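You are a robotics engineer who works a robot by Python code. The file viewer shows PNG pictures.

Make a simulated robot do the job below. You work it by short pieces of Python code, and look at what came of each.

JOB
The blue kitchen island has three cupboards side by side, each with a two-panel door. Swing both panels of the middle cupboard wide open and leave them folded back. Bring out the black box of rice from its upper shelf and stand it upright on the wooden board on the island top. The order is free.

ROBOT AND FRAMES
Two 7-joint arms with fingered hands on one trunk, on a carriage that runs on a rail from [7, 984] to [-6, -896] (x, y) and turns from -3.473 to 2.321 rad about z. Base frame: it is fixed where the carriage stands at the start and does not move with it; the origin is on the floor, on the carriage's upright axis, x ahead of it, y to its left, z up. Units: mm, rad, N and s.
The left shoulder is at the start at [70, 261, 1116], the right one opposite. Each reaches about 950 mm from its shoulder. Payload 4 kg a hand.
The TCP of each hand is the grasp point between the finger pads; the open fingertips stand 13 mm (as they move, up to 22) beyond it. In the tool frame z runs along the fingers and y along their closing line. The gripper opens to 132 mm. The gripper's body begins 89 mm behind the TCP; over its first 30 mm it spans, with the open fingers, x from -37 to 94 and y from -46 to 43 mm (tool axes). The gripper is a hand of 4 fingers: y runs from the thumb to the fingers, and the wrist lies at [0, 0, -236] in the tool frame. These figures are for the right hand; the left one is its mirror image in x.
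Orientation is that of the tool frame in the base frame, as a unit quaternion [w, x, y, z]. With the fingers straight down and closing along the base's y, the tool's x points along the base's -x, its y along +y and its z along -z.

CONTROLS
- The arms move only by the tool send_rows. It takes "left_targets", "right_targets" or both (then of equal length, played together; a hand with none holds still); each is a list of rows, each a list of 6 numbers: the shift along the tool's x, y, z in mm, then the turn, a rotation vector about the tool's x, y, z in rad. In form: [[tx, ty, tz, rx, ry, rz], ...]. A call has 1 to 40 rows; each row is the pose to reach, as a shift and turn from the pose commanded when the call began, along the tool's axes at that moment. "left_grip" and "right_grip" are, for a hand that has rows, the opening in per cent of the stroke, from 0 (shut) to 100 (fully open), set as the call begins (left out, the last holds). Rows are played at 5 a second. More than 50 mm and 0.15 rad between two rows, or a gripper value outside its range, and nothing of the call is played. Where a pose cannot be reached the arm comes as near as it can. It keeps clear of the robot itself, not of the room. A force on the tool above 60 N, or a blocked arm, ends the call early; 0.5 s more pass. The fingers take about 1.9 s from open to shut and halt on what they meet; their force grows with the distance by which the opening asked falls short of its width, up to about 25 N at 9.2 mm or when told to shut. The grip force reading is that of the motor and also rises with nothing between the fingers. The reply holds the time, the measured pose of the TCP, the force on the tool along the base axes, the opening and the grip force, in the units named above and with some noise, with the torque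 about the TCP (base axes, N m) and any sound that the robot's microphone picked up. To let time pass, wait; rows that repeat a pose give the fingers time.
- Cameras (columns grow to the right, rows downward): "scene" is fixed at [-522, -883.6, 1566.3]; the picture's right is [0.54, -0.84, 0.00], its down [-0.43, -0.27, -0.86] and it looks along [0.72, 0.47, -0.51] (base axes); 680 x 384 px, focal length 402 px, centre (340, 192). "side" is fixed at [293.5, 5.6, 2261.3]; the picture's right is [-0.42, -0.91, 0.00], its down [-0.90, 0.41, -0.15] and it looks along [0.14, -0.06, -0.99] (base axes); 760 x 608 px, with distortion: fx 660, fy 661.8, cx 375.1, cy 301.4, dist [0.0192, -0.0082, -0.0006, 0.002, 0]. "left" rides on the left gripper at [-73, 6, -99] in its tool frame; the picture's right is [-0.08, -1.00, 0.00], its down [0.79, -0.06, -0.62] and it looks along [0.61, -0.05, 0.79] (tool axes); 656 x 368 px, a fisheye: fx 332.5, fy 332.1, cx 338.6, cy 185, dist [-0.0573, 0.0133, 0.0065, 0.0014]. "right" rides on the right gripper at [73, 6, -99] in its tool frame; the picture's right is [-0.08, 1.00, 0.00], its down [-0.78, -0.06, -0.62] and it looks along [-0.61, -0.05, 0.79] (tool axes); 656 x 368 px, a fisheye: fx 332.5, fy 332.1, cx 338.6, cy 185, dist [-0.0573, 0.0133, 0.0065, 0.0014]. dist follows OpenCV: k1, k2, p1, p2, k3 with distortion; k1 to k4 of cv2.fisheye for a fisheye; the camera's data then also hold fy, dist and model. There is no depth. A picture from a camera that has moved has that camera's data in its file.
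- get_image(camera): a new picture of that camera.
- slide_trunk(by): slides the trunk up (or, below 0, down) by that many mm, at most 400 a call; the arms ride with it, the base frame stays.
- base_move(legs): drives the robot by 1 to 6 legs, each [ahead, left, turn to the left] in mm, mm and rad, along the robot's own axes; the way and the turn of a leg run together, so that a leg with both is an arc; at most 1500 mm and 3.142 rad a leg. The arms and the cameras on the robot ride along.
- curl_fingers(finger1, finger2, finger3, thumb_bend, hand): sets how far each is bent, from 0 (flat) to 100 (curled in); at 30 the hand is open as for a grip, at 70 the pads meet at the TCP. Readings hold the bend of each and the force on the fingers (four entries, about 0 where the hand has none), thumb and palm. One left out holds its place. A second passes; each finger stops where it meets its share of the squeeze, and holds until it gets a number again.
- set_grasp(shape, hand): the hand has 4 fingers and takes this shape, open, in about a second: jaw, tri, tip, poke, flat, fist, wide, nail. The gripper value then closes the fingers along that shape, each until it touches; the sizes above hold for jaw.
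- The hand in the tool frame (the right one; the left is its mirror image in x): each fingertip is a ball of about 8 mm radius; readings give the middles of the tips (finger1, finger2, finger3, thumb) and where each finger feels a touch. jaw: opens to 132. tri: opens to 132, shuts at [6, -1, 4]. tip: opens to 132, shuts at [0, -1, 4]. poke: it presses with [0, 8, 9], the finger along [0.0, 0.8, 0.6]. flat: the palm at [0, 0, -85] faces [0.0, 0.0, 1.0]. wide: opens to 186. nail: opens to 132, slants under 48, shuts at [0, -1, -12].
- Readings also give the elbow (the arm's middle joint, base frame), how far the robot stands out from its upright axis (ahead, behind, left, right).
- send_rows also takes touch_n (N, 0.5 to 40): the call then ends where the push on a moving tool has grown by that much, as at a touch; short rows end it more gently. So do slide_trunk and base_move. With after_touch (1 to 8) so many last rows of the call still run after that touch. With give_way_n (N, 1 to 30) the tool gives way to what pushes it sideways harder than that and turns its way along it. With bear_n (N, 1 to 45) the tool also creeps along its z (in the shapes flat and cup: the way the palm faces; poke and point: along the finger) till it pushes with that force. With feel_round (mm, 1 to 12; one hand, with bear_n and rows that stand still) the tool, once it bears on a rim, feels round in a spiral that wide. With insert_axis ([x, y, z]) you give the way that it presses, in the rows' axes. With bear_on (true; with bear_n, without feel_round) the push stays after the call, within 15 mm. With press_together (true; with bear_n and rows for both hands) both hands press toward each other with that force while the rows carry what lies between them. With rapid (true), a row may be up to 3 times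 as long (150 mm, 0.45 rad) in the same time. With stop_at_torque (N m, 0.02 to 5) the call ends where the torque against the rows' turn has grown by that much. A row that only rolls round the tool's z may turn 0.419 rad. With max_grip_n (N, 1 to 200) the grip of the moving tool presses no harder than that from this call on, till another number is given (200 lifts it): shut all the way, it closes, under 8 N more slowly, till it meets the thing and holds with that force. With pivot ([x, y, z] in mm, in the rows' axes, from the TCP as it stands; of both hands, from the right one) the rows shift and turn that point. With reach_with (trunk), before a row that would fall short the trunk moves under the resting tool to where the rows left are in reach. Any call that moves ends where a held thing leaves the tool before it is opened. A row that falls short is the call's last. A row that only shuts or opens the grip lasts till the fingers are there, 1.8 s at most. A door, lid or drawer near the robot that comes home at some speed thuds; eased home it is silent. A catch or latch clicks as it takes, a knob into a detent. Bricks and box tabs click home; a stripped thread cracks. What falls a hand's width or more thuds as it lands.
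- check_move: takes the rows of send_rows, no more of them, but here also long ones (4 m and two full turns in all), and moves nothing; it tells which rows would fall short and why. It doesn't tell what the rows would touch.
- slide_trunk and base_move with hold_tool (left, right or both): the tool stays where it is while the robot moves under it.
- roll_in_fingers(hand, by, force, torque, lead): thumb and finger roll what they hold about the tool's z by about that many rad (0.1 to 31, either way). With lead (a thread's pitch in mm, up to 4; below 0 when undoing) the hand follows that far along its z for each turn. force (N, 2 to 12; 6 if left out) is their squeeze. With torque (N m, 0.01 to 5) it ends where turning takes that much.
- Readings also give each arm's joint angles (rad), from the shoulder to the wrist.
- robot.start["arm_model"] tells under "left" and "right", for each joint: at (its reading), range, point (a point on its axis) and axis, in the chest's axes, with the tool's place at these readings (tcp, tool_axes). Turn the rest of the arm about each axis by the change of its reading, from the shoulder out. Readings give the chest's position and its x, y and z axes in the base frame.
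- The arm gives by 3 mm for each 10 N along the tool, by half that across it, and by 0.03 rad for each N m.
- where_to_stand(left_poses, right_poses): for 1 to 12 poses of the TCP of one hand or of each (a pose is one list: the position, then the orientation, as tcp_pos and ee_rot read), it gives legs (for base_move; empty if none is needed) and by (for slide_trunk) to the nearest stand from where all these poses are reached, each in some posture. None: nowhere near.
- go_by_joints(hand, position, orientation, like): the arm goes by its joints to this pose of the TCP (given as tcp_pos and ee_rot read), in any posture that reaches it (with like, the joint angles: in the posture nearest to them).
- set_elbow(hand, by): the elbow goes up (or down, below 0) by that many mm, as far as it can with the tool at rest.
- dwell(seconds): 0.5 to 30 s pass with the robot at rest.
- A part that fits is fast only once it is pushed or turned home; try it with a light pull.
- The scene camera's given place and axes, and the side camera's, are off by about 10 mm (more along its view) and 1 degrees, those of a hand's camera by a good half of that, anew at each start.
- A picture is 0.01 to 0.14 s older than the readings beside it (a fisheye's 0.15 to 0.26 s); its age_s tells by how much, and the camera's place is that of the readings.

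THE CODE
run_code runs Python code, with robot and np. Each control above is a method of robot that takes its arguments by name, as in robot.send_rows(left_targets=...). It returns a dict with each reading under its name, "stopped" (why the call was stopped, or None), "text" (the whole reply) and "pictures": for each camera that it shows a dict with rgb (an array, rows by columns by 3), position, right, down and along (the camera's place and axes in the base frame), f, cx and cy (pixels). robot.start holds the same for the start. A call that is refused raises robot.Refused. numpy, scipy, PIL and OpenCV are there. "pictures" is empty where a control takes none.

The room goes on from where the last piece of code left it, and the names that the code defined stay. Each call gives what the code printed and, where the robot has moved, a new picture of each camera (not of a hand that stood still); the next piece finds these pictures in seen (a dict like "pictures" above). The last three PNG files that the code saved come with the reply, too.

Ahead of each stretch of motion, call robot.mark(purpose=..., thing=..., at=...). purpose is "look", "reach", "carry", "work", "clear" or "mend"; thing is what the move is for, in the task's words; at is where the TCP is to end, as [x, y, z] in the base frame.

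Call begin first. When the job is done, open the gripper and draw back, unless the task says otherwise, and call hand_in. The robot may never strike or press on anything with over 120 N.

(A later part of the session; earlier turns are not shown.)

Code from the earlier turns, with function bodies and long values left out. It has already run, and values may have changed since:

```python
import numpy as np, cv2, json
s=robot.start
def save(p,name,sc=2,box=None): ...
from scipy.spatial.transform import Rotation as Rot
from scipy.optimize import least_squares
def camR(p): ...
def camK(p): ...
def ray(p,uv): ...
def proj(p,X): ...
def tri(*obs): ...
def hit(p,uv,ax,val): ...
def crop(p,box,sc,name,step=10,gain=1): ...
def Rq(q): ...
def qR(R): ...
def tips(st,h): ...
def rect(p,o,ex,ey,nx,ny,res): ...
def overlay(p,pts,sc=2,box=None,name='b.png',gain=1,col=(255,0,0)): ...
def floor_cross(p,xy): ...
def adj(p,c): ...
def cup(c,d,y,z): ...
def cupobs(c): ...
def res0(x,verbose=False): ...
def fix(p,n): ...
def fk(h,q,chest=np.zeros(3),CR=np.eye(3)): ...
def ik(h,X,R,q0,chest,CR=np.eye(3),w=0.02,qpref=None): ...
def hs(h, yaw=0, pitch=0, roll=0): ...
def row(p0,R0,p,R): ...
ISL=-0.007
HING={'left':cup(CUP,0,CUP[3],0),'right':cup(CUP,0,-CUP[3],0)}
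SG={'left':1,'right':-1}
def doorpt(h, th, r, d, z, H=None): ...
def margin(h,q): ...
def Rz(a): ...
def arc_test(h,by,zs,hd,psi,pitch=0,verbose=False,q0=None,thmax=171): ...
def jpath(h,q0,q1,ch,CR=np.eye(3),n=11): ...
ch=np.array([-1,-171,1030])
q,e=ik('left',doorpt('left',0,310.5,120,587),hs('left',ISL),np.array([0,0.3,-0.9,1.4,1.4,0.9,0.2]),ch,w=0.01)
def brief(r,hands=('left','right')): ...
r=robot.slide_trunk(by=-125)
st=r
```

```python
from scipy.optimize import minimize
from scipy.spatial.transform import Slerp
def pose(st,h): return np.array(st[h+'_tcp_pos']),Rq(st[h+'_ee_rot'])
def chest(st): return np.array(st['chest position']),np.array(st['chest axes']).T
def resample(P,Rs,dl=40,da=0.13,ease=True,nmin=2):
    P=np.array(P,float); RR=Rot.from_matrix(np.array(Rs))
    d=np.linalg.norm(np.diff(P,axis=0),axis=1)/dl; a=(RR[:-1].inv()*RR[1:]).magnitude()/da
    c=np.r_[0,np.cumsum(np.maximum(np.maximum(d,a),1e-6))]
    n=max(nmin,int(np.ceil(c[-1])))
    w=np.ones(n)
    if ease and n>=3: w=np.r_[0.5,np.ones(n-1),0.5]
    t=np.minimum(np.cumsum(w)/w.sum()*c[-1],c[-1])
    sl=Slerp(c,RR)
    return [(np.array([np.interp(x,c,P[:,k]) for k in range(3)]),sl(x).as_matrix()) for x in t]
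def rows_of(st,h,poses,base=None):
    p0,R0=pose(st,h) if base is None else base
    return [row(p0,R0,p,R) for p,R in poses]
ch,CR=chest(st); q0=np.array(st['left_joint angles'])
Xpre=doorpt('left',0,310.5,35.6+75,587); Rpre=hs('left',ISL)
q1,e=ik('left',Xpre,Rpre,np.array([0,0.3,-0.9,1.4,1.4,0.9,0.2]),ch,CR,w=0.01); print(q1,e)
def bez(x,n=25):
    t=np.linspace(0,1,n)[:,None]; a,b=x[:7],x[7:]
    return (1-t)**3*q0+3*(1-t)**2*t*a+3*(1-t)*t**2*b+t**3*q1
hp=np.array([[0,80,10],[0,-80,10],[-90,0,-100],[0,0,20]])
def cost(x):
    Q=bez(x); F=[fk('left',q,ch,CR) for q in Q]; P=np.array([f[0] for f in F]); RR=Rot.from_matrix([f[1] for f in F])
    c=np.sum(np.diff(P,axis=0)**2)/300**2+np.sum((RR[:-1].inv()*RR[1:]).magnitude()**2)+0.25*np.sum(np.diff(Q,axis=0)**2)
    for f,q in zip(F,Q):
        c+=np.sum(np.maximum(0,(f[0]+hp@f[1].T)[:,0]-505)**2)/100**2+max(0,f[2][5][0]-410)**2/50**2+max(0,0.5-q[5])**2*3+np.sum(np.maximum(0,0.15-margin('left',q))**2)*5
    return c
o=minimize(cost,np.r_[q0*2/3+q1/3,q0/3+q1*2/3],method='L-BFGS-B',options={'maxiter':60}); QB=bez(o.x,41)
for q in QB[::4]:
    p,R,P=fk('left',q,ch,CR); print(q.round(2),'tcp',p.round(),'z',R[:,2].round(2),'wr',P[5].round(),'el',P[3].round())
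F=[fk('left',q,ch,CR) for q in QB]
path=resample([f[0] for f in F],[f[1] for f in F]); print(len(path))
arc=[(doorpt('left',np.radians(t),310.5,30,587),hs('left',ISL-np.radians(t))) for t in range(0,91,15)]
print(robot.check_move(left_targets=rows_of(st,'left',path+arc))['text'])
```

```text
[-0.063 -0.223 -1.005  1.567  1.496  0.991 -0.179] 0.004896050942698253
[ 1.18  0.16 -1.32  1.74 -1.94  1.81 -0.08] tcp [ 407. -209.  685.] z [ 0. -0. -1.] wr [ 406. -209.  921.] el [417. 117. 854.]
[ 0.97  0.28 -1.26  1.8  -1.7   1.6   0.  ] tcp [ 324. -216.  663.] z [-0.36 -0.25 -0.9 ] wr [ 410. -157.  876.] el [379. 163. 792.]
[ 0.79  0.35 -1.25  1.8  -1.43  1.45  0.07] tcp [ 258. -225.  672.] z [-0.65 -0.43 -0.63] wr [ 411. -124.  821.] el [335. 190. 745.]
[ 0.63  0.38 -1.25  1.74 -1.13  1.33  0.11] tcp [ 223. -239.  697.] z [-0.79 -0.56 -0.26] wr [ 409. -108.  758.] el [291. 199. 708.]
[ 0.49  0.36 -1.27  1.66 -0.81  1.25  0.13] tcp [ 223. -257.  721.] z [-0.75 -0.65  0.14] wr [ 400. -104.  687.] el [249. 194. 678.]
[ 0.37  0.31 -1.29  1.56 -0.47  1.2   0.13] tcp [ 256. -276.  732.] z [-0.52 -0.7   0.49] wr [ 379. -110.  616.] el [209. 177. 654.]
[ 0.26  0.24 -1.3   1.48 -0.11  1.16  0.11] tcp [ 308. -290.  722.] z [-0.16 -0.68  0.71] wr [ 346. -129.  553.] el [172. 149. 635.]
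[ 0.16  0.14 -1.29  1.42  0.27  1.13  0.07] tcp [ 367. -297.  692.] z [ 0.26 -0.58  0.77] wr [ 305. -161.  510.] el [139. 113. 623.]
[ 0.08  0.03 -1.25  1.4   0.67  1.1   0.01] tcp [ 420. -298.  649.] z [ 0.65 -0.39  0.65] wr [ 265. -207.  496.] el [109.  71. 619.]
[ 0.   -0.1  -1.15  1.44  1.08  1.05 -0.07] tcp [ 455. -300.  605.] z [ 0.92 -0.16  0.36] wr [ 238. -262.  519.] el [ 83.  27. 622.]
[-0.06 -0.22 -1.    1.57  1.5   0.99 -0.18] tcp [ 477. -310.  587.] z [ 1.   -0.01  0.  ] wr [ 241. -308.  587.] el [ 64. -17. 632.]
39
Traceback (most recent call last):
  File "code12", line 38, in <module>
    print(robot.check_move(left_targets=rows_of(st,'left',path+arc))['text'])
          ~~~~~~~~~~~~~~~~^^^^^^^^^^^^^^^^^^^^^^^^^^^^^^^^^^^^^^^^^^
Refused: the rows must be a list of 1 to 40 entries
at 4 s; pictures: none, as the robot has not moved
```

```python
from math import comb
def bez(x,n=25):
    t=np.linspace(0,1,n)[:,None]; C=[q0]+list(x.reshape(-1,7))+[q1]; m=len(C)-1
    return sum(comb(m,k)*(1-t)**(m-k)*t**k*C[k] for k in range(m+1))
def cost(x):
    Q=bez(x,21); F=[fk('left',q,ch,CR) for q in Q]; P=np.array([f[0] for f in F]); RR=Rot.from_matrix([f[1] for f in F])
    c=np.sum(np.diff(P,axis=0)**2)/500**2+np.sum((RR[:-1].inv()*RR[1:]).magnitude()**2)+0.06*np.sum(np.diff(Q,axis=0)**2)
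    for f,q in zip(F,Q):
        c+=np.sum(np.maximum(0,(f[0]+hp@f[1].T)[:,0]-505)**2)/100**2+max(0,f[2][5][0]-410)**2/50**2+max(0,0.33-q[5])**2*3+np.sum(np.maximum(0,0.15-margin('left',q))**2)*5
    return c
xi=np.array([q0*(1-t)+q1*t for t in (.25,.5,.75)]); xi[:,5]=[0.5,-0.3,0.4]
o=minimize(cost,xi.ravel(),method='L-BFGS-B',options={'maxiter':80}); QB=bez(o.x,41); print(o.fun)
for q in QB[::4]:
    p,R,P=fk('left',q,ch,CR); print(q.round(2),'tcp',p.round(),'z',R[:,2].round(2),'wr',P[5].round(),'el',P[3].round())
F=[fk('left',q,ch,CR) for q in QB]
path=resample([f[0] for f in F],[f[1] for f in F]); print(len(path))
print(robot.check_move(left_targets=rows_of(st,'left',(path+arc)[:40]))['text'])
```

```text
1.266530587127222
[ 1.18  0.16 -1.32  1.74 -1.94  1.81 -0.08] tcp [ 407. -209.  685.] z [ 0. -0. -1.] wr [ 406. -209.  921.] el [417. 117. 854.]
[ 1.02  0.15 -1.32  1.73 -1.65  1.77  0.02] tcp [ 297. -216.  668.] z [-0.42 -0.04 -0.91] wr [ 396. -207.  882.] el [392. 115. 800.]
[ 0.83  0.14 -1.31  1.64 -1.37  1.76  0.05] tcp [ 219. -222.  679.] z [-0.79 -0.07 -0.61] wr [ 406. -206.  823.] el [352. 112. 745.]
[ 0.65  0.13 -1.31  1.53 -1.07  1.76  0.05] tcp [ 179. -229.  705.] z [-0.98 -0.11 -0.16] wr [ 411. -203.  742.] el [303. 109. 698.]
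[ 0.49  0.12 -1.33  1.41 -0.75  1.76  0.06] tcp [ 175. -236.  730.] z [-0.93 -0.17  0.32] wr [ 395. -196.  653.] el [252. 105. 663.]
[ 0.35  0.11 -1.37  1.33 -0.41  1.75  0.08] tcp [ 201. -243.  743.] z [-0.67 -0.22  0.71] wr [ 358. -192.  574.] el [206.  99. 642.]
[ 0.25  0.08 -1.42  1.29 -0.05  1.71  0.12] tcp [ 247. -249.  739.] z [-0.27 -0.23  0.94] wr [ 310. -195.  518.] el [168.  91. 629.]
[ 0.18  0.05 -1.45  1.3   0.34  1.63  0.15] tcp [ 306. -258.  717.] z [ 0.19 -0.2   0.96] wr [ 262. -211.  490.] el [140.  77. 623.]
[ 0.12 -0.01 -1.42  1.36  0.74  1.49  0.16] tcp [ 368. -273.  678.] z [ 0.61 -0.13  0.78] wr [ 224. -243.  493.] el [118.  56. 621.]
[ 0.05 -0.1  -1.3   1.46  1.13  1.29  0.07] tcp [ 425. -296.  631.] z [ 0.9  -0.05  0.42] wr [ 211. -285.  531.] el [ 95.  25. 623.]
[-0.06 -0.22 -1.    1.57  1.5   0.99 -0.18] tcp [ 477. -310.  587.] z [ 1.   -0.01  0.  ] wr [ 241. -308.  587.] el [ 64. -17. 632.]
38
left hand would fall short: row 26, 27, 28, 29, 30, 31, 32, 33, 34, 35, 36, 37, 38, 39, 40 (row 26: the arm would meet the robot's body; short by 7.0 mm and 2.566 rad; another posture of the arm reaches the last pose; with reach_with the robot looks for a place from which the rows are in reach)
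left fingertips at the last pose, as now bent (base frame): [[503.0, -220.0, 607.0], [503.0, -220.0, 584.0], [503.0, -220.0, 561.0], [463.0, -364.0, 584.0]]
at 4 s; pictures: scene, side
```

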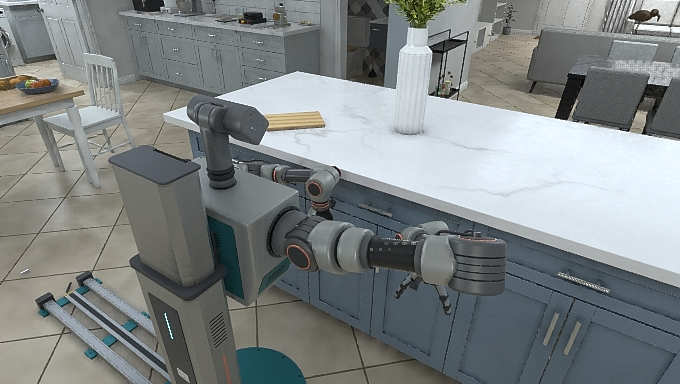

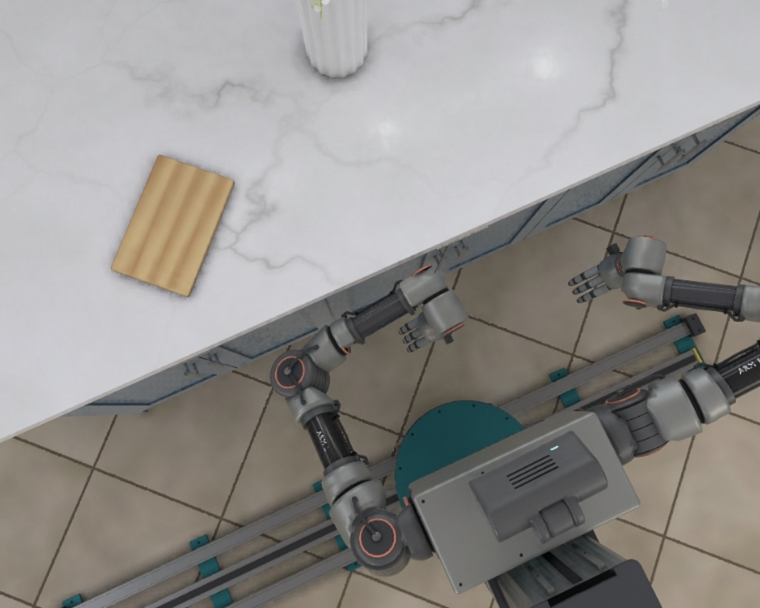

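```python
def ik_sw(h,X,R,q0,ch,CR,j,val,bounded=False):
    def r(q):
        p,RR,_=fk(h,q,ch,CR); return np.r_[(p-X)/100,Rot.from_matrix(RR@R.T).as_rotvec()*2,q[j]-val]
    f=least_squares(r,q0); return f.x,np.linalg.norm(f.fun)
for X in (Xpre,doorpt('left',0,310.5,30,587)):
    q=q1.copy()
    for j3 in np.arange(-0.8,-2.5,-0.25):
        q,e=ik_sw('left',X,Rpre,q,ch,CR,2,j3); print(q.round(2),round(e,3),fk('left',q,ch,CR)[2][3].round())
    print()
def lin(a,b,n=20):
    sl=Slerp([0,1],Rot.from_matrix([a[1],b[1]])); return [(np.array(a[0])*(1-t)+np.array(b[0])*t,sl(t).as_matrix()) for t in np.linspace(0,1,n)]
def mk(*ps,**k):
    L=[]
    for a,b in zip(ps[:-1],ps[1:]): L+=lin(a,b)[(1 if L else 0):]
    return resample([l[0] for l in L],[l[1] for l in L],**k)
for pitch in (0,0.3,0.6,0.9):
    pp=mk(pose(st,'left'),(Xpre,hs('left',ISL,pitch)))
    arc=[(doorpt('left',np.radians(t),310.5,30,587),hs('left',ISL-np.radians(t),pitch)) for t in range(0,121,10)]
    print(pitch,len(pp),robot.check_move(left_targets=rows_of(st,'left',pp+arc))['text'].split('\n')[0])
```

```text
[-0.25 -0.38 -0.8   1.55  1.2   0.74 -0.1 ] 0.0 [  7. -67. 657.]
[-0.02 -0.2  -1.05  1.57  1.55  1.05 -0.18] 0.0 [ 78.  -8. 630.]
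[ 0.22 -0.1  -1.3   1.56  1.79  1.33 -0.15] 0.0 [156.  22. 633.]
[ 0.45 -0.09 -1.55  1.55  2.02  1.58 -0.06] 0.0 [232.  27. 659.]
[ 0.69 -0.14 -1.8   1.51  2.29  1.79  0.09] 0.0 [296.   9. 704.]
[ 0.91 -0.26 -2.05  1.45  2.64  1.95  0.32] 0.0 [340. -33. 762.]
[ 1.1  -0.44 -2.3   1.37  3.04  2.    0.61] 0.0 [351. -91. 822.]

[ 0.02 -0.34 -0.8   1.42  1.45  0.81 -0.15] 0.0 [ 99. -54. 646.]
[ 0.21 -0.2  -1.05  1.42  1.73  1.07 -0.14] 0.0 [162.  -9. 642.]
[ 0.42 -0.13 -1.3   1.4   1.96  1.31 -0.07] 0.0 [226.  13. 659.]
[ 0.63 -0.12 -1.55  1.38  2.19  1.51  0.05] 0.0 [285.  15. 694.]
[ 0.83 -0.17 -1.8   1.34  2.45  1.67  0.21] 0.0 [331.  -3. 740.]
[ 1.01 -0.28 -2.05  1.28  2.76  1.77  0.42] 0.0 [359. -39. 791.]
[ 1.15 -0.42 -2.3   1.2   3.09  1.78  0.64] 0.0 [363. -85. 838.]

0 14 left hand would fall short: row 12, 13, 14, 15, 16, 17, 18, 19, 20, 21, 22, 23, 24, 25, 26, 27 (row 12: joint 2, 5 at its end (1 is at the shoulder); short by 10.0 mm and 0.105 rad; another posture of the arm reaches the last pose; with reach_with the robot looks for a place from which the rows are in reach)
0.3 11 left hand would fall short: row 11, 14, 15, 16, 17, 18, 19, 20, 21, 22, 23, 24 (row 11: joint 2, 5 at its end (1 is at the shoulder); short by 3.0 mm and 0.035 rad; another posture of the arm reaches the last pose; with reach_with the robot looks for a place from which the rows are in reach)
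0.6 9 left hand would fall short: row 14, 15, 16, 17, 18, 19, 20, 21, 22 (row 14: joint 2, 5 at its end (1 is at the shoulder); short by 34.0 mm and 0.105 rad; another posture of the arm reaches the last pose; with reach_with the robot looks for a place from which the rows are in reach)
0.9 7 left hand would fall short: row 18, 19, 20 (row 18: joint 7 at its end (1 is at the shoulder); short by 15.0 mm and 0.052 rad; another posture of the arm reaches the last pose; with reach_with the robot looks for a place from which the rows are in reach)
at 4 s; pictures: scene, side
```

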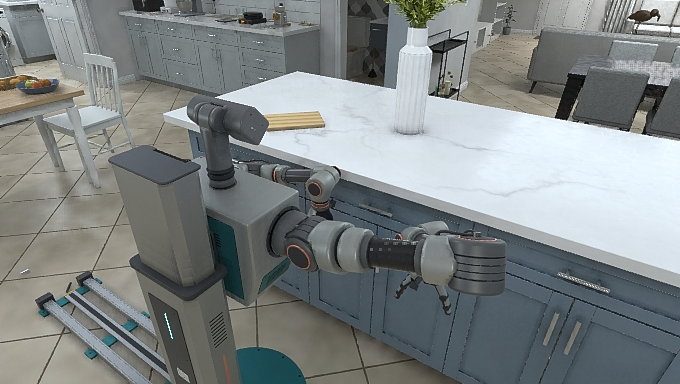

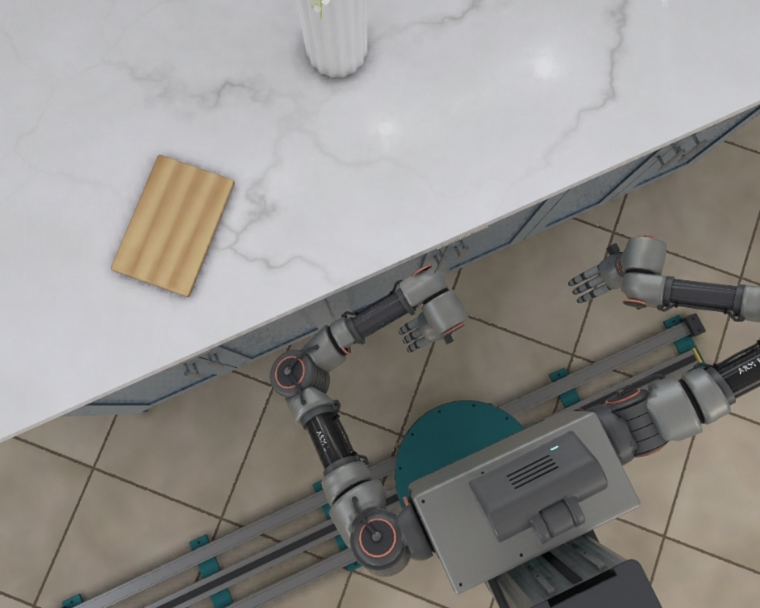

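```python
q1,_=ik_sw('left',Xpre,Rpre,q1,ch,CR,2,-1.3); print(q1)
arc=[(doorpt('left',np.radians(t),310.5,30,587),hs('left',ISL-np.radians(t))) for t in range(0,121,15)]
cands={}
for d6 in (0,0.4,0.8):
  for d2 in (0,0.25):
   for d1 in (0,0.15):
    t=np.linspace(0,1,41)[:,None]; Q=q0*(1-t)+q1*t; b=np.sin(np.pi*t[:,0])
    Q[:,5]-=d6*b; Q[:,1]+=d2*b; Q[:,0]-=d1*b
    F=[fk('left',q,ch,CR) for q in Q]
    mx=max((f[0]+hp@f[1].T)[:,0].max() for f in F); wx=max(f[2][5][0] for f in F)
    coarse=[(f[0],f[1]) for f in F[2::2]]
    n=len(resample([f[0] for f in F],[f[1] for f in F],dl=48,da=0.147,ease=False))
    L=np.linalg.norm(np.diff([f[0] for f in F],axis=0),axis=1).sum()
    cands[(d6,d2,d1)]=F
    print(d6,d2,d1,'n',n,'L',round(L),'maxx',round(mx),round(wx),robot.check_move(left_targets=rows_of(st,'left',coarse+arc))['text'].split('\n')[0][:230])
```

```text
[ 0.215 -0.104 -1.3    1.563  1.79   1.326 -0.152]
0 0 0 n 33 L 1015 maxx 534 433 left hand would fall short: row 14, 15, 16, 17, 18, 19, 20, 21, 22, 23, 24, 25, 26, 27, 28, 29 (row 14: joint 6 at its end (1 is at the shoulder); short by 40.0 mm and 4.939 rad; another posture of the arm reaches the last pose; w
0 0 0.15 n 33 L 979 maxx 519 406 left hand would fall short: row 13, 14, 15, 16, 17, 18, 19, 20, 21, 22, 23, 24, 25, 26, 27, 28, 29 (row 13: the arm would meet the robot's body; short by 16.0 mm and 2.112 rad; another posture of the arm reaches the last pose; wit
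0 0.25 0 n 33 L 886 maxx 550 478 left hand would fall short: row 14, 15, 16, 17, 18, 19, 20, 21, 22, 23, 24, 25, 26, 27, 28, 29 (row 14: the arm would meet the robot's body; short by 14.0 mm and 1.763 rad; another posture of the arm reaches the last pose; with re
0 0.25 0.15 n 33 L 852 maxx 531 445 left hand would fall short: row 13, 14, 15, 16, 17, 18, 19, 20, 21, 22, 23, 24, 25, 26, 27, 28, 29 (row 13: the arm would meet the robot's body; short by 13.0 mm and 1.868 rad; another posture of the arm reaches the last pose; wit
0.4 0 0 n 33 L 1000 maxx 531 433 left hand would fall short: row 14, 15, 16, 17, 18, 19, 20, 21, 22, 23, 24, 25, 26, 27, 28, 29 (row 14: the arm would meet the robot's body; short by 14.0 mm and 1.92 rad; another posture of the arm reaches the last pose; with rea
0.4 0 0.15 n 33 L 955 maxx 519 406 left hand would fall short: row 13, 14, 15, 16, 17, 18, 19, 20, 21, 22, 23, 24, 25, 26, 27, 28, 29 (row 13: the arm would meet the robot's body; short by 15.0 mm and 2.059 rad; another posture of the arm reaches the last pose; wit
0.4 0.25 0 n 33 L 811 maxx 543 478 left hand would fall short: row 14, 15, 16, 17, 18, 19, 20, 21, 22, 23, 24, 25, 26, 27, 28, 29 (row 14: the arm would meet the robot's body; short by 9.0 mm and 1.431 rad; another posture of the arm reaches the last pose; with rea
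0.4 0.25 0.15 n 34 L 764 maxx 527 445 left hand would fall short: row 13, 14, 15, 16, 17, 18, 19, 20, 21, 22, 23, 24, 25, 26, 27, 28, 29 (row 13: joint 2, 6 at its end (1 is at the shoulder); short by 10.0 mm and 1.71 rad; another posture of the arm reaches the last p
0.8 0 0 n 35 L 939 maxx 528 433 left hand would fall short: row 14, 15, 16, 17, 18, 19, 20, 21, 22, 23, 24, 25, 26, 27, 28, 29 (row 14: the arm would meet the robot's body; short by 14.0 mm and 2.304 rad; another posture of the arm reaches the last pose; with re
0.8 0 0.15 n 35 L 889 maxx 515 406 left hand would fall short: row 13, 14, 15, 16, 17, 18, 19, 20, 21, 22, 23, 24, 25, 26, 27, 28, 29 (row 13: the arm would meet the robot's body; short by 13.0 mm and 2.478 rad; another posture of the arm reaches the last pose; wit
0.8 0.25 0 n 35 L 713 maxx 539 478 left hand would fall short: row 14, 15, 16, 17, 18, 19, 20, 21, 22, 23, 24, 25, 26, 27, 28, 29 (row 14: joint 2, 5 at its end (1 is at the shoulder); short by 5.0 mm and 1.187 rad; another posture of the arm reaches the last pose;
0.8 0.25 0.15 n 35 L 654 maxx 523 445 left hand would fall short: row 13, 14, 15, 16, 17, 18, 19, 20, 21, 22, 23, 24, 25, 26, 27, 28, 29 (row 13: joint 2, 5, 6 at its end (1 is at the shoulder); short by 4.0 mm and 1.379 rad; another posture of the arm reaches the las
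at 4 s; pictures: scene, side
```

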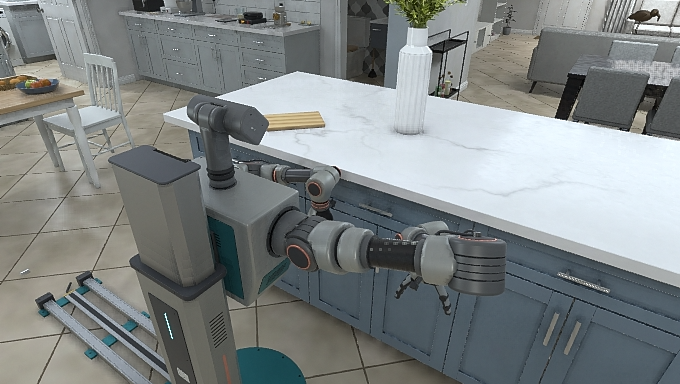

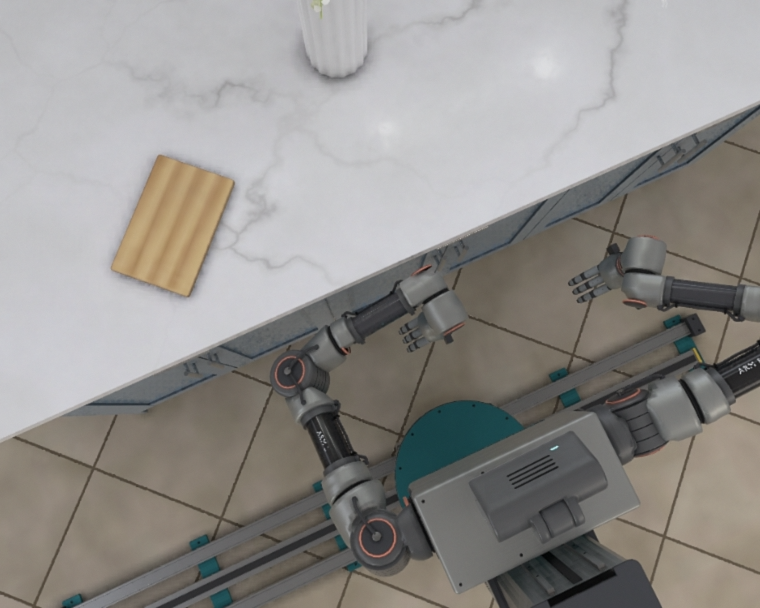

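```python
def rows_of(st,h,poses,base=None):
    p0,R0=pose(st,h) if base is None else base
    out=[];prev=np.zeros(3)
    for p,R in poses:
        r=row(p0,R0,p,R); v=np.array(r[3:]); a=np.linalg.norm(v)
        if a>1e-6:
            alt=v*(a-2*np.pi)/a
            if np.linalg.norm(alt-prev)<np.linalg.norm(v-prev): v=alt
        prev=v; out.append(r[:3]+[float(x) for x in v])
    return out
for k in [(0.8,0.25,0.15),(0.4,0.25,0.15),(0.8,0,0.15),(0.4,0,0.15)]:
    F=cands[k]; coarse=[(f[0],f[1]) for f in F[2::2]]
    rw=np.array(rows_of(st,'left',coarse+arc))
    print(k,robot.check_move(left_targets=rw[:21].tolist())['text'].split('\n')[0][:250])
    print(np.linalg.norm(np.diff(rw[:,3:],axis=0),axis=1).round(2))
```

```text
(0.8, 0.25, 0.15) left hand would fall short: row 20 (row 20: the arm would meet the robot's body; short by 22.0 mm and 0.175 rad; the last pose is in reach with the trunk moved by -200.0 mm; with reach_with the robot looks for a place from which the rows are in reach
[0.29 0.29 0.28 0.28 0.27 0.27 0.26 0.25 0.25 0.25 0.25 0.26 0.28 0.3  0.32 0.34 0.36 0.39 0.41 0.   0.87 0.83 0.78 0.71 0.63 0.57 0.51 0.46]
(0.4, 0.25, 0.15) every row is in reach
[0.26 0.26 0.26 0.26 0.26 0.25 0.25 0.24 0.24 0.24 0.24 0.24 0.24 0.25 0.26 0.28 0.29 0.31 0.34 0.   0.87 0.83 0.78 0.71 0.63 0.57 0.51 0.46]
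(0.8, 0, 0.15) every row is in reach
[0.3  0.29 0.29 0.28 0.28 0.27 0.26 0.26 0.26 0.25 0.25 0.26 0.26 0.27 0.28 0.29 0.31 0.33 0.35 0.   0.87 0.83 0.78 0.71 0.63 0.57 0.51 0.46]
(0.4, 0, 0.15) left hand would fall short: row 21 (row 21: the arm would meet the robot's body; short by 60.0 mm and 0.0 rad; the last pose is in reach with the trunk moved by -200.0 mm; with reach_with the robot looks for a place from which the rows are in reach)
[0.27 0.27 0.27 0.27 0.26 0.26 0.25 0.25 0.24 0.24 0.24 0.24 0.24 0.24 0.24 0.24 0.25 0.25 0.26 0.   0.87 0.83 0.78 0.71 0.63 0.57 0.51 0.46]
at 4 s; pictures: scene, side
```

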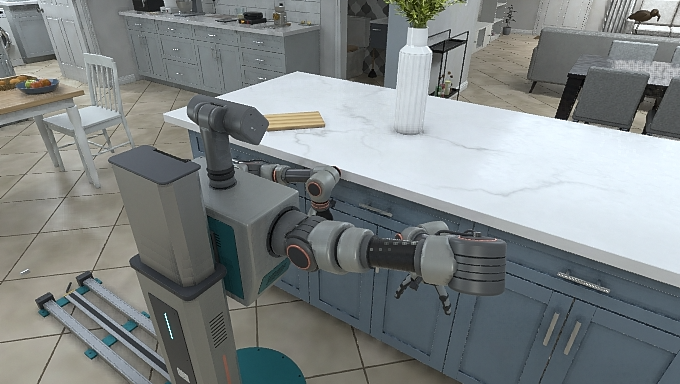

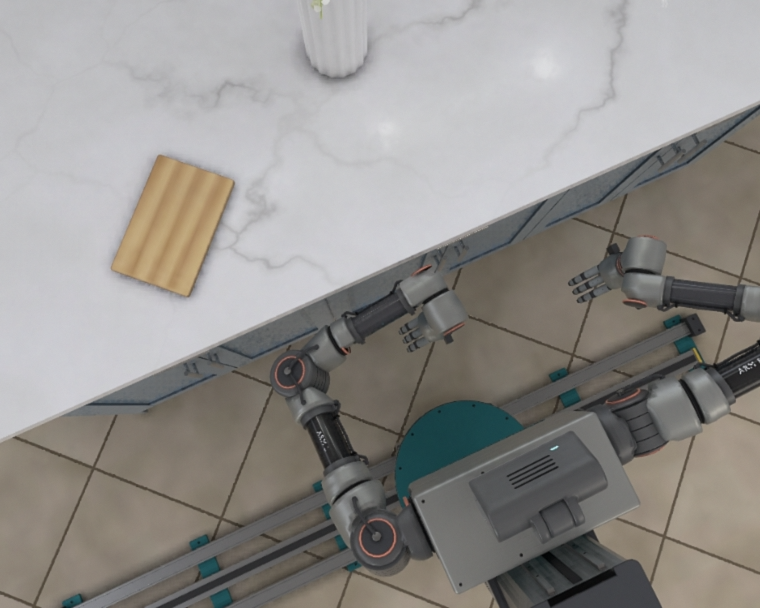

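```python
def resample_rv(p0,R0,poses,dl=45,da=0.14,ease=True):
    rw=np.array(rows_of(None,None,poses,base=(p0,R0))); rw=np.vstack([np.zeros(6),rw])
    d=np.maximum(np.linalg.norm(np.diff(rw[:,:3],axis=0),axis=1)/dl,np.linalg.norm(np.diff(rw[:,3:],axis=0),axis=1)/da)
    c=np.r_[0,np.cumsum(np.maximum(d,1e-6))]; n=max(2,int(np.ceil(c[-1])))
    w=np.r_[0.5,np.ones(n-1),0.5] if ease else np.ones(n)
    t=np.cumsum(w)/w.sum()*c[-1]
    return [[float(np.interp(x,c,rw[:,k])) for k in range(6)] for x in t]
Rpre=hs('left',ISL-0.12); Xpre=doorpt('left',0,310.5,35.6,587)-75*Rpre[:,2]
q1,_=ik_sw('left',Xpre,Rpre,q1,ch,CR,2,-1.3); print(q1,Xpre)
opts={}
for k in [(0.6,0.15,0.2),(0.6,0.25,0.3),(0.4,0.2,0.25),(0.8,0.15,0.2)]:
    d6,d2,d1=k
    t=np.linspace(0,1,61)[:,None]; Q=q0*(1-t)+q1*t; b=np.sin(np.pi*t[:,0])
    Q[:,5]-=d6*b; Q[:,1]+=d2*b; Q[:,0]-=d1*b
    F=[fk('left',q,ch,CR) for q in Q]
    mx=max((f[0]+hp@f[1].T)[:,0].max() for f in F); wx=max(f[2][5][0] for f in F)
    rw=resample_rv(*pose(st,'left'),[(f[0],f[1]) for f in F[1:]],da=0.145,ease=False); opts[k]=(rw,F)
    L=np.linalg.norm(np.diff([f[0] for f in F],axis=0),axis=1).sum()
    fin=rows_of(st,'left',[(f[0],f[1]) for f in F[1:]]+[(doorpt('left',0,310.5,30,587),hs('left',ISL))])[-1]
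    print(k,len(rw),round(L),round(mx),round(wx),robot.check_move(left_targets=(rw+[fin])[:40])['text'].split('\n')[0][:250])
for f in opts[(0.6,0.15,0.2)][1][::6]: print(f[0].round(),f[1][:,2].round(2),f[2][5].round(),f[2][3].round())
```

```text
[ 0.223 -0.001 -1.3    1.672  1.849  1.212 -0.17 ] [ 477.945 -301.131  587.   ]
(0.6, 0.15, 0.2) 38 768 519 420 left hand would fall short: row 39 (row 39: the arm would meet the robot's body; short by 34.0 mm and 0.157 rad; the last pose is in reach with the trunk moved by -200.0 mm; with reach_with the robot looks for a place from which the rows are in reach
(0.6, 0.25, 0.3) 39 666 512 417 left hand would fall short: row 40 (row 40: the arm would meet the robot's body; short by 36.0 mm and 0.157 rad; the last pose is in reach with the trunk moved by -200.0 mm; with reach_with the robot looks for a place from which the rows are in reach
(0.4, 0.2, 0.25) 37 773 516 418 left hand would fall short: row 38 (row 38: the arm would meet the robot's body; short by 9.0 mm and 0.017 rad; the last pose is in reach with the trunk moved by -200.0 mm; with reach_with the robot looks for a place from which the rows are in reach)
(0.8, 0.15, 0.2) 41 717 520 420 every row is in reach
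[ 407. -209.  685.] [ 0. -0. -1.] [ 406. -209.  921.] [417. 117. 854.]
[ 296. -252.  688.] [-0.48 -0.25 -0.84] [ 409. -192.  886.] [391. 128. 802.]
[ 232. -287.  745.] [-0.77 -0.47 -0.43] [ 415. -177.  846.] [358. 138. 756.]
[ 233. -309.  812.] [-0.79 -0.61  0.05] [ 420. -164.  799.] [323. 145. 719.]
[ 281. -317.  852.] [-0.58 -0.68  0.45] [ 419. -156.  747.] [287. 147. 691.]
[ 345. -315.  857.] [-0.27 -0.67  0.69] [ 409. -155.  695.] [255. 144. 669.]
[ 405. -307.  834.] [ 0.07 -0.61  0.79] [ 389. -163.  647.] [227. 136. 654.]
[ 453. -297.  792.] [ 0.4  -0.49  0.77] [ 360. -181.  609.] [205. 122. 643.]
[ 487. -290.  736.] [ 0.69 -0.35  0.63] [ 324. -207.  586.] [187. 104. 635.]
[ 498. -289.  666.] [ 0.9  -0.22  0.37] [ 285. -238.  579.] [173.  83. 631.]
[ 478. -301.  587.] [ 0.99 -0.13  0.  ] [ 244. -271.  587.] [161.  60. 629.]
at 4 s; pictures: scene, side
```

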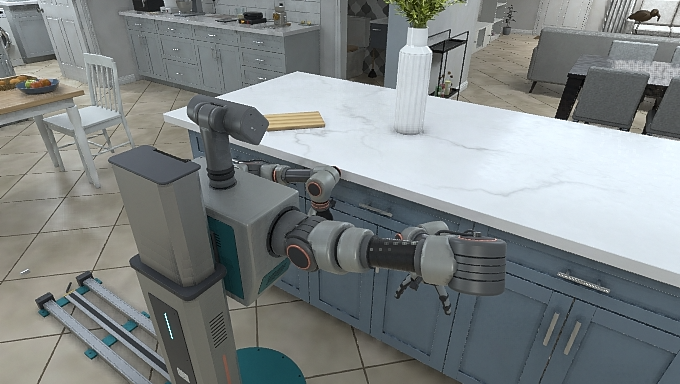

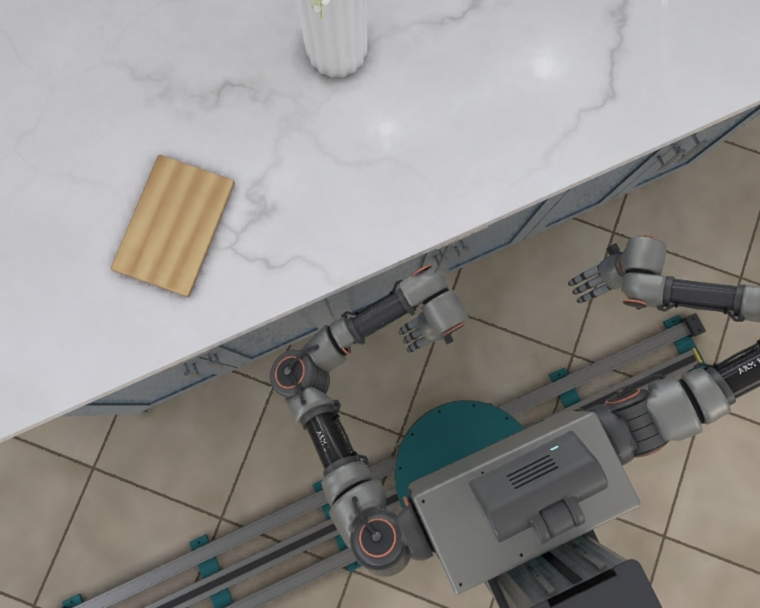

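```python
F=opts[(0.6,0.15,0.2)][1]; b=np.sin(np.pi*np.linspace(0,1,61))**0.7
rw=resample_rv(*pose(st,'left'),[(f[0]-[25*bb,0,0],f[1]) for f,bb in zip(F[1:],np.nan_to_num(b[1:]))],da=0.145,ease=True)
print(len(rw)); c=robot.check_move(left_targets=rw)['text'].split('\n')[0]; print(c)
if c.startswith('every'):
    r=robot.send_rows(left_targets=rw,left_grip=32); brief(r,('left',)); st=r
```

```text
39
every row is in reach
t 13.3 stopped None base [0.7, -168.7, -0.01] chest [-1.2, -169.5, 990.3]
left p [475.5, -300.1, 584.2] z [ 0.992 -0.123 -0.   ] y [0.123 0.992 0.004] F [0.7, -0.3, -0.2] T [-0.03, -0.03, 0.03] open 42.2 gf 0.1 
   q [-0.077, -0.129, -0.984, 1.669, 1.576, 0.857, -0.22] el [61.1, 18.2, 625.7] ff [0.1, 0.0, 0.0, 0.1, 0.1, 0.0]
["left joints allow a turn about the tool's z of: [2.793, 0.0]"]
at 13 s; pictures: scene, left, side
```

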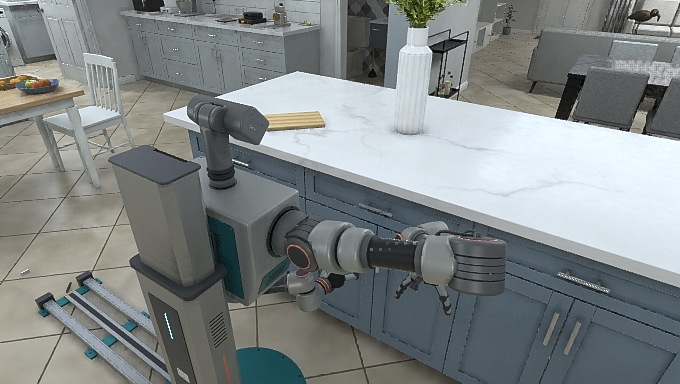

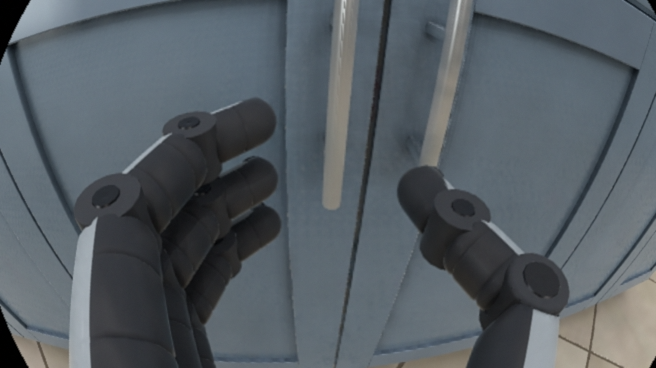

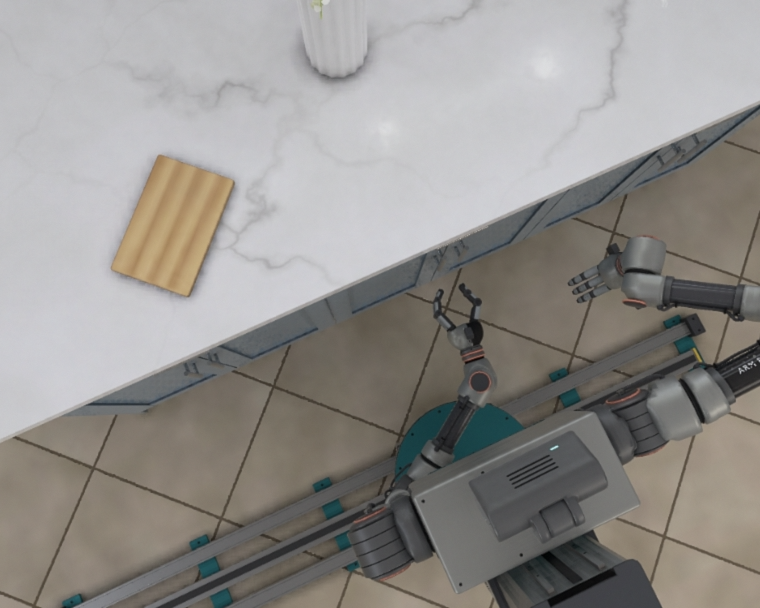

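```python
Lp=fix(robot.get_image(camera='left')['pictures']['left'],'left')
pts=[doorpt(h,0,310.5,35.6,z) for h in SG for z in np.linspace(515.7,658.4,12)]+[doorpt('left',0,340.5,0,z) for z in np.linspace(110,700,20)]+list(tips(st,'left'))
overlay(Lp,np.array(pts),2.5,None,'a.png',1.4)
print(st['left_fingertips'])
for y0 in (0,-0.06,-0.12):
    arc=[(doorpt('left',np.radians(t),310.5,30,587),hs('left',ISL+y0-np.radians(t))) for t in range(0,141,10)]
    print(y0,robot.check_move(left_targets=rows_of(st,'left',arc))['text'].split('\n')[0][:250])
```

```text
[[-23.9, 29.2, 5.1], [0.0, 28.5, 5.4], [23.3, 29.4, 5.7], [-0.2, -30.8, 2.6]]
0 left hand would fall short: row 14, 15 (row 14: joint 3, 6 at its end (1 is at the shoulder); short by 17.0 mm and 0.052 rad; no clear posture reaches the last pose from here; it does with the tool turned by [0.332, -0.401, 0.0] rad about the base ax
-0.06 left hand would fall short: row 14, 15 (row 14: joint 6 at its end (1 is at the shoulder); short by 24.0 mm and 0.07 rad; no clear posture reaches the last pose from here; it does with the tool turned by [0.314, -0.419, 0.0] rad about the base axes; 
-0.12 left hand would fall short: row 14, 15 (row 14: joint 3, 6 at its end (1 is at the shoulder); short by 27.0 mm and 0.087 rad; no clear posture reaches the last pose from here; it does with the tool turned by [0.279, -0.436, 0.0] rad about the base ax
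at 13 s; pictures: scene, side, a.png
```

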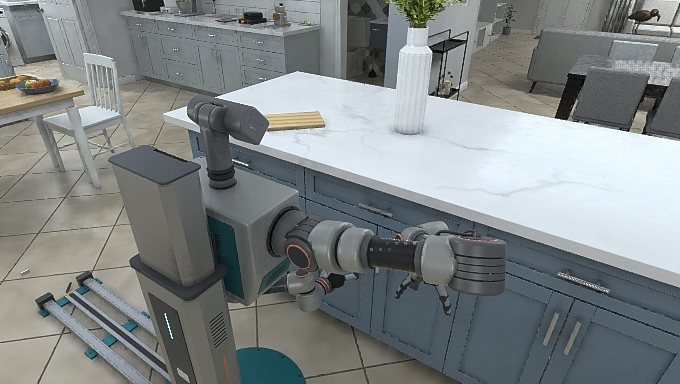

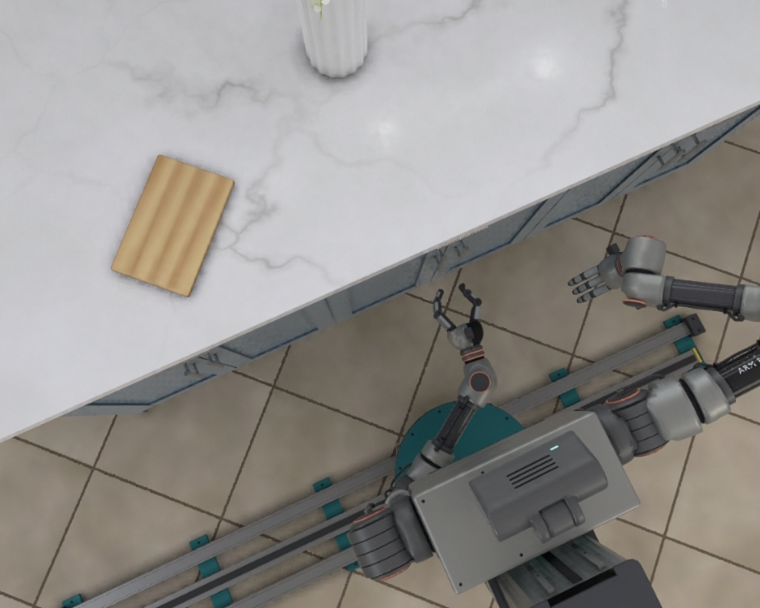

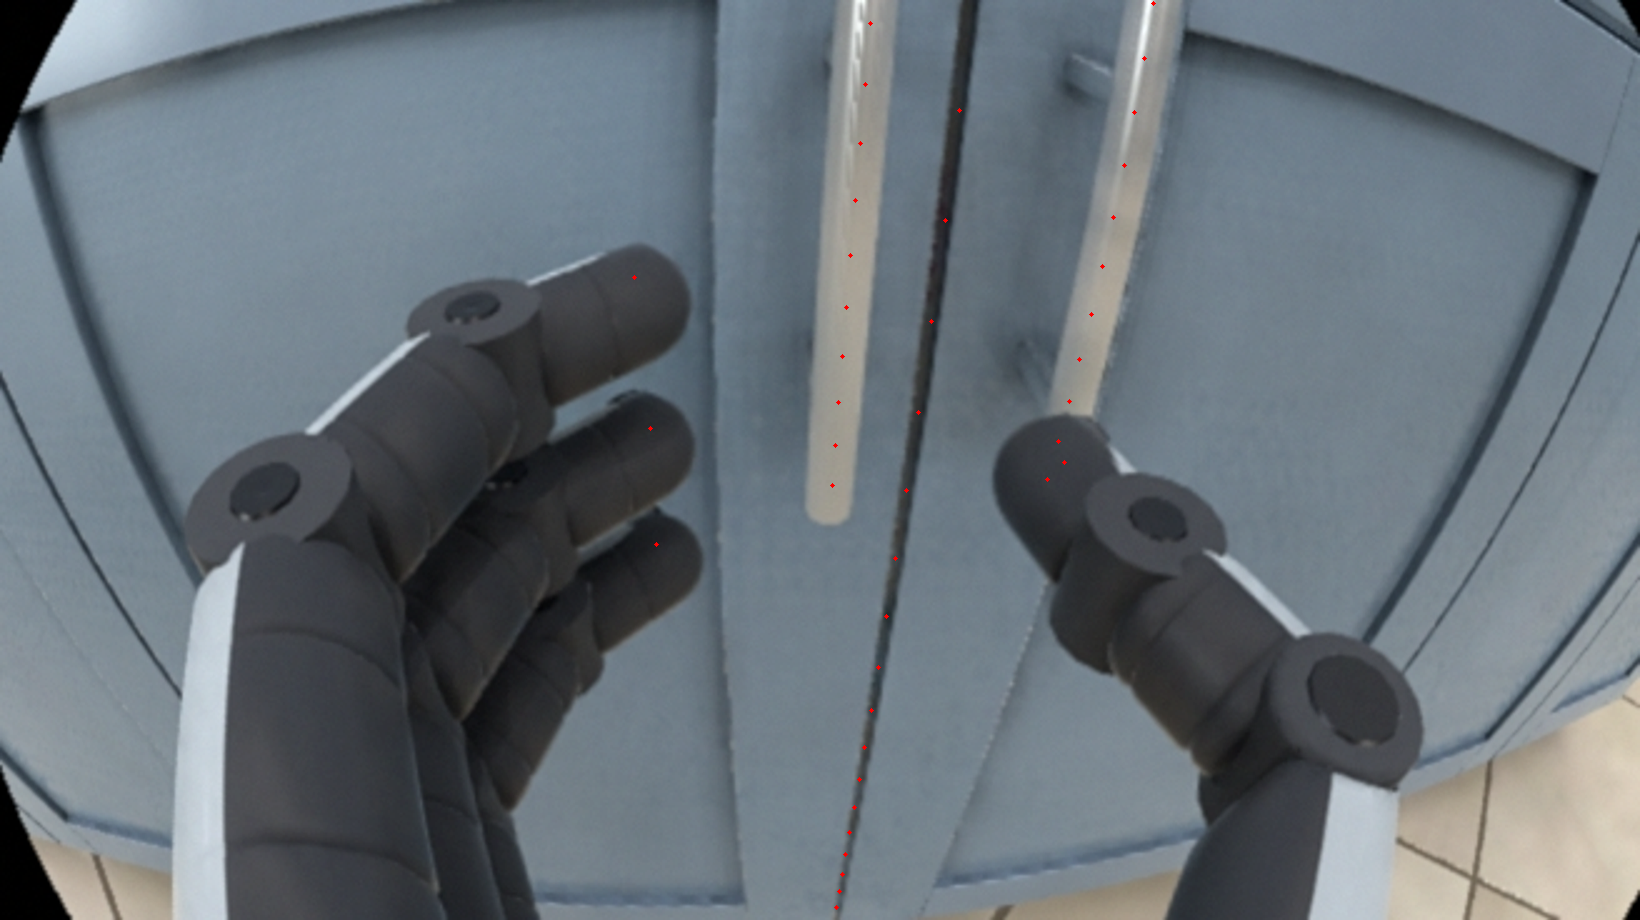

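```python
Rg=hs('left',ISL-0.03); Xg=doorpt('left',0,310.5,35.6,586)+4*Rg[:,2]
rw=rows_of(st,'left',mk(pose(st,'left'),(Xg,Rg),dl=20))
r=robot.send_rows(left_targets=rw); brief(r,('left',))
r=robot.send_rows(left_targets=[[0]*6],left_grip=0); brief(r,('left',)); st=r; print(r['left_fingertips'])
```

```text
t 15.6 stopped None base [0.7, -168.7, -0.01] chest [-0.5, -169.5, 990.6]
left p [558.9, -309.7, 586.1] z [ 0.999 -0.038  0.   ] y [ 0.038  0.999 -0.001] F [-0.2, 0.6, -0.2] T [-0.03, -0.02, 0.03] open 42.2 gf 0.1 
   q [0.37, -0.113, -1.243, 1.428, 1.916, 1.22, -0.086] el [210.2, 17.6, 654.0] ff [0.1, 0.0, 0.0, 0.0, 0.0, 0.1]
["left joints allow a turn about the tool's z of: [3.491, 0.0]"]
t 17.9 stopped None base [0.7, -168.7, -0.01] chest [-0.5, -169.7, 990.6]
left p [559.4, -309.8, 586.1] z [ 0.999 -0.041  0.   ] y [ 0.041  0.999 -0.004] F [1.9, -1.0, -0.1] T [0.01, 0.01, -0.02] open 0.2 gf 24.7 
   q [0.372, -0.113, -1.241, 1.428, 1.918, 1.218, -0.086] el [210.2, 17.6, 654.0] ff [0.8, 0.0, 0.7, 0.0, 0.0, 0.0]
["left joints allow a turn about the tool's z of: [3.491, 0.0]"]
[[-23.1, 2.4, 5.2], [-0.1, 5.1, 6.2], [22.8, 1.7, 5.3], [0.5, -8.7, 2.6]]
at 18 s; pictures: scene, left, side
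```

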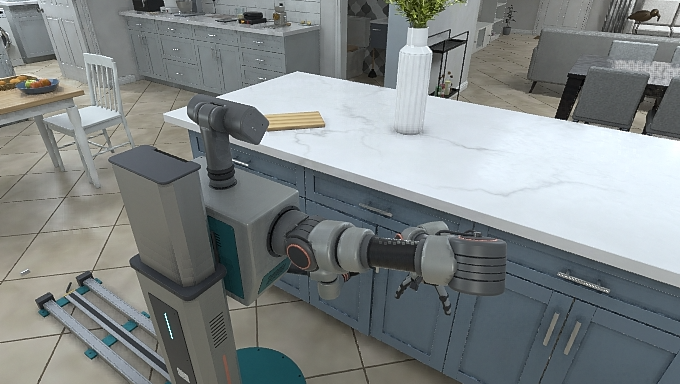

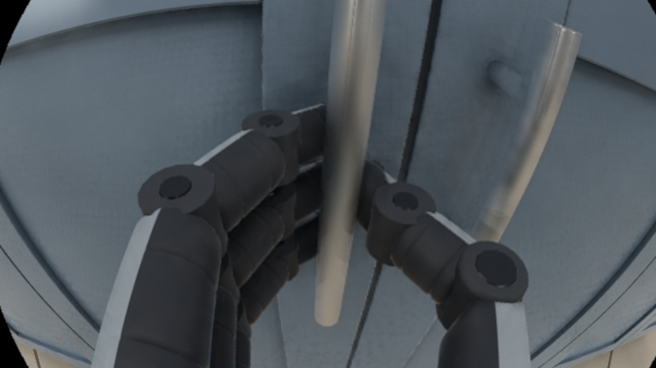

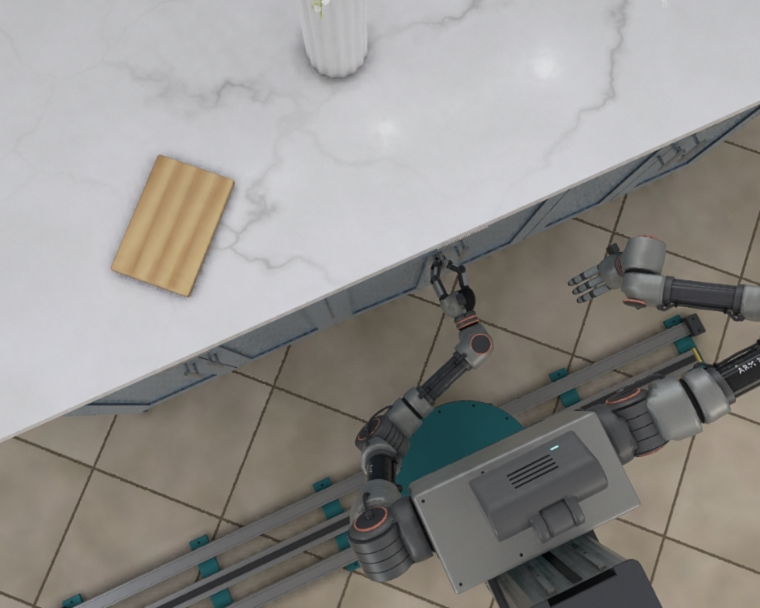

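```python
def about(H,ang,p,R,slip=0):
    Q=Rz(ang); H=np.array([H[0],H[1],0.]); return H+Q@(np.array(p)-H), Rz(ang+slip)@R
HL=HING['left']+[8,-2,0]
g0=pose(st,'left')
ths=np.radians([1,3,6.5,11,16,21.5,27,32.5,38,43,47.5,50])
rw=rows_of(st,'left',[about(HL,-t,*g0) for t in ths])
robot.mark(purpose='work',thing='left panel of the middle cupboard door',at=about(HL,-np.radians(110),*g0)[0].round().tolist())
r=robot.send_rows(left_targets=rw); brief(r,('left',)); st=r; print(r['left_fingertips'])
```

```text
t 21.2 stopped None base [0.7, -168.7, -0.01] chest [-0.9, -169.9, 990.2]
left p [332.7, -170.9, 585.4] z [ 0.612 -0.791 -0.006] y [ 0.791  0.612 -0.008] F [-6.9, -4.0, 0.2] T [0.02, 0.0, 0.16] open 0.2 gf 25.2 
   q [0.335, 0.784, -1.6, 2.232, 1.735, 0.653, 0.206] el [166.5, 331.4, 719.9] ff [1.1, 0.1, 0.9, 0.0, 7.7, 0.1]
["left joints allow a turn about the tool's z of: [3.316, -2.793]"]
[[-23.1, -9.1, -0.3], [0.6, 8.3, 7.2], [23.5, -7.5, 1.0], [0.4, -1.8, -0.2]]
at 21 s; pictures: scene, left, side
```

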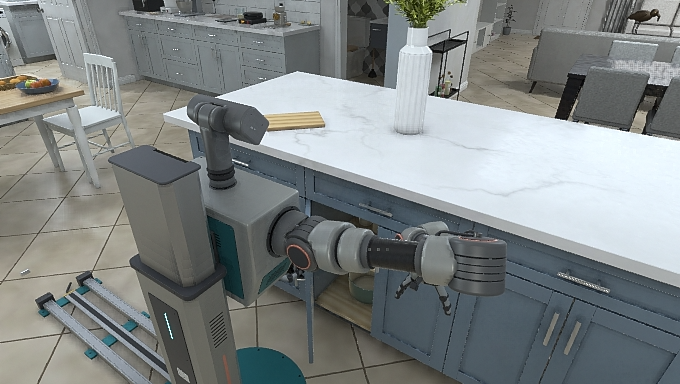

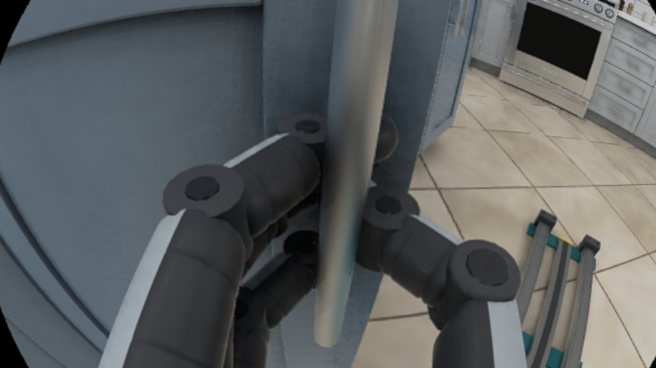

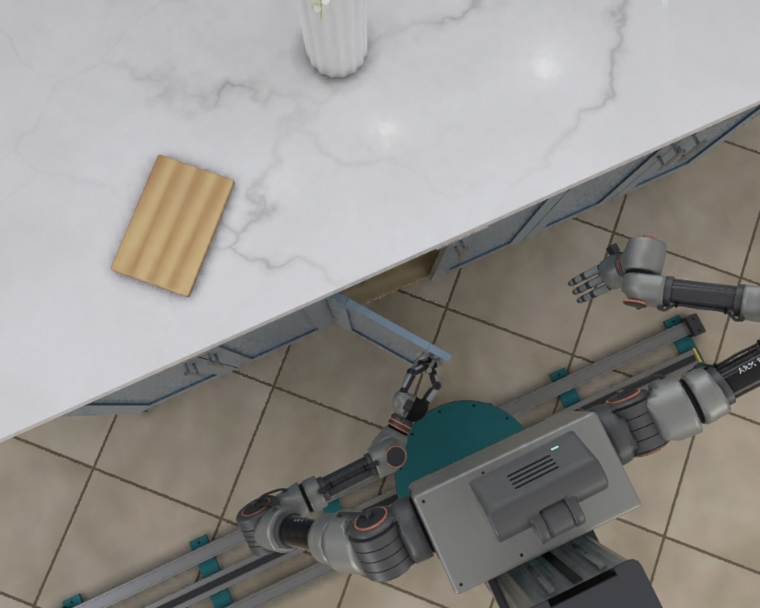

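```python
Dn=fix(seen['side'],'side'); Sn=fix(seen['scene'],'scene'); Ln=fix(seen['left'],'left')
def doorpts(h,th,H=None,t=19):
    # door turned about a true pivot H (x,y)
    P=[doorpt(h,0,r_,d,z) for r_,d,z in [(r_,d,704) for r_ in np.linspace(2,339,8) for d in (0,-t)]+[(339,d,z) for d in (0,-t) for z in np.linspace(110,704,8)]+[(310.5,35.6,z) for z in np.linspace(513,658,6)]]
    H=HING[h] if H is None else H
    return np.array([about(H,-SG[h]*th,p,np.eye(3))[0] for p in P])
pp=doorpts('left',np.radians(50),HING['left']+[0,-2,0])
overlay(Dn,pp,8,(310,270,480,400),'a.png',1.4); overlay(Sn,pp,6,(260,190,400,384),'b.png',1.5); overlay(Ln,pp,2,None,'c.png',1.4)
```

```text
at 21 s; pictures: a.png, b.png, c.png
```

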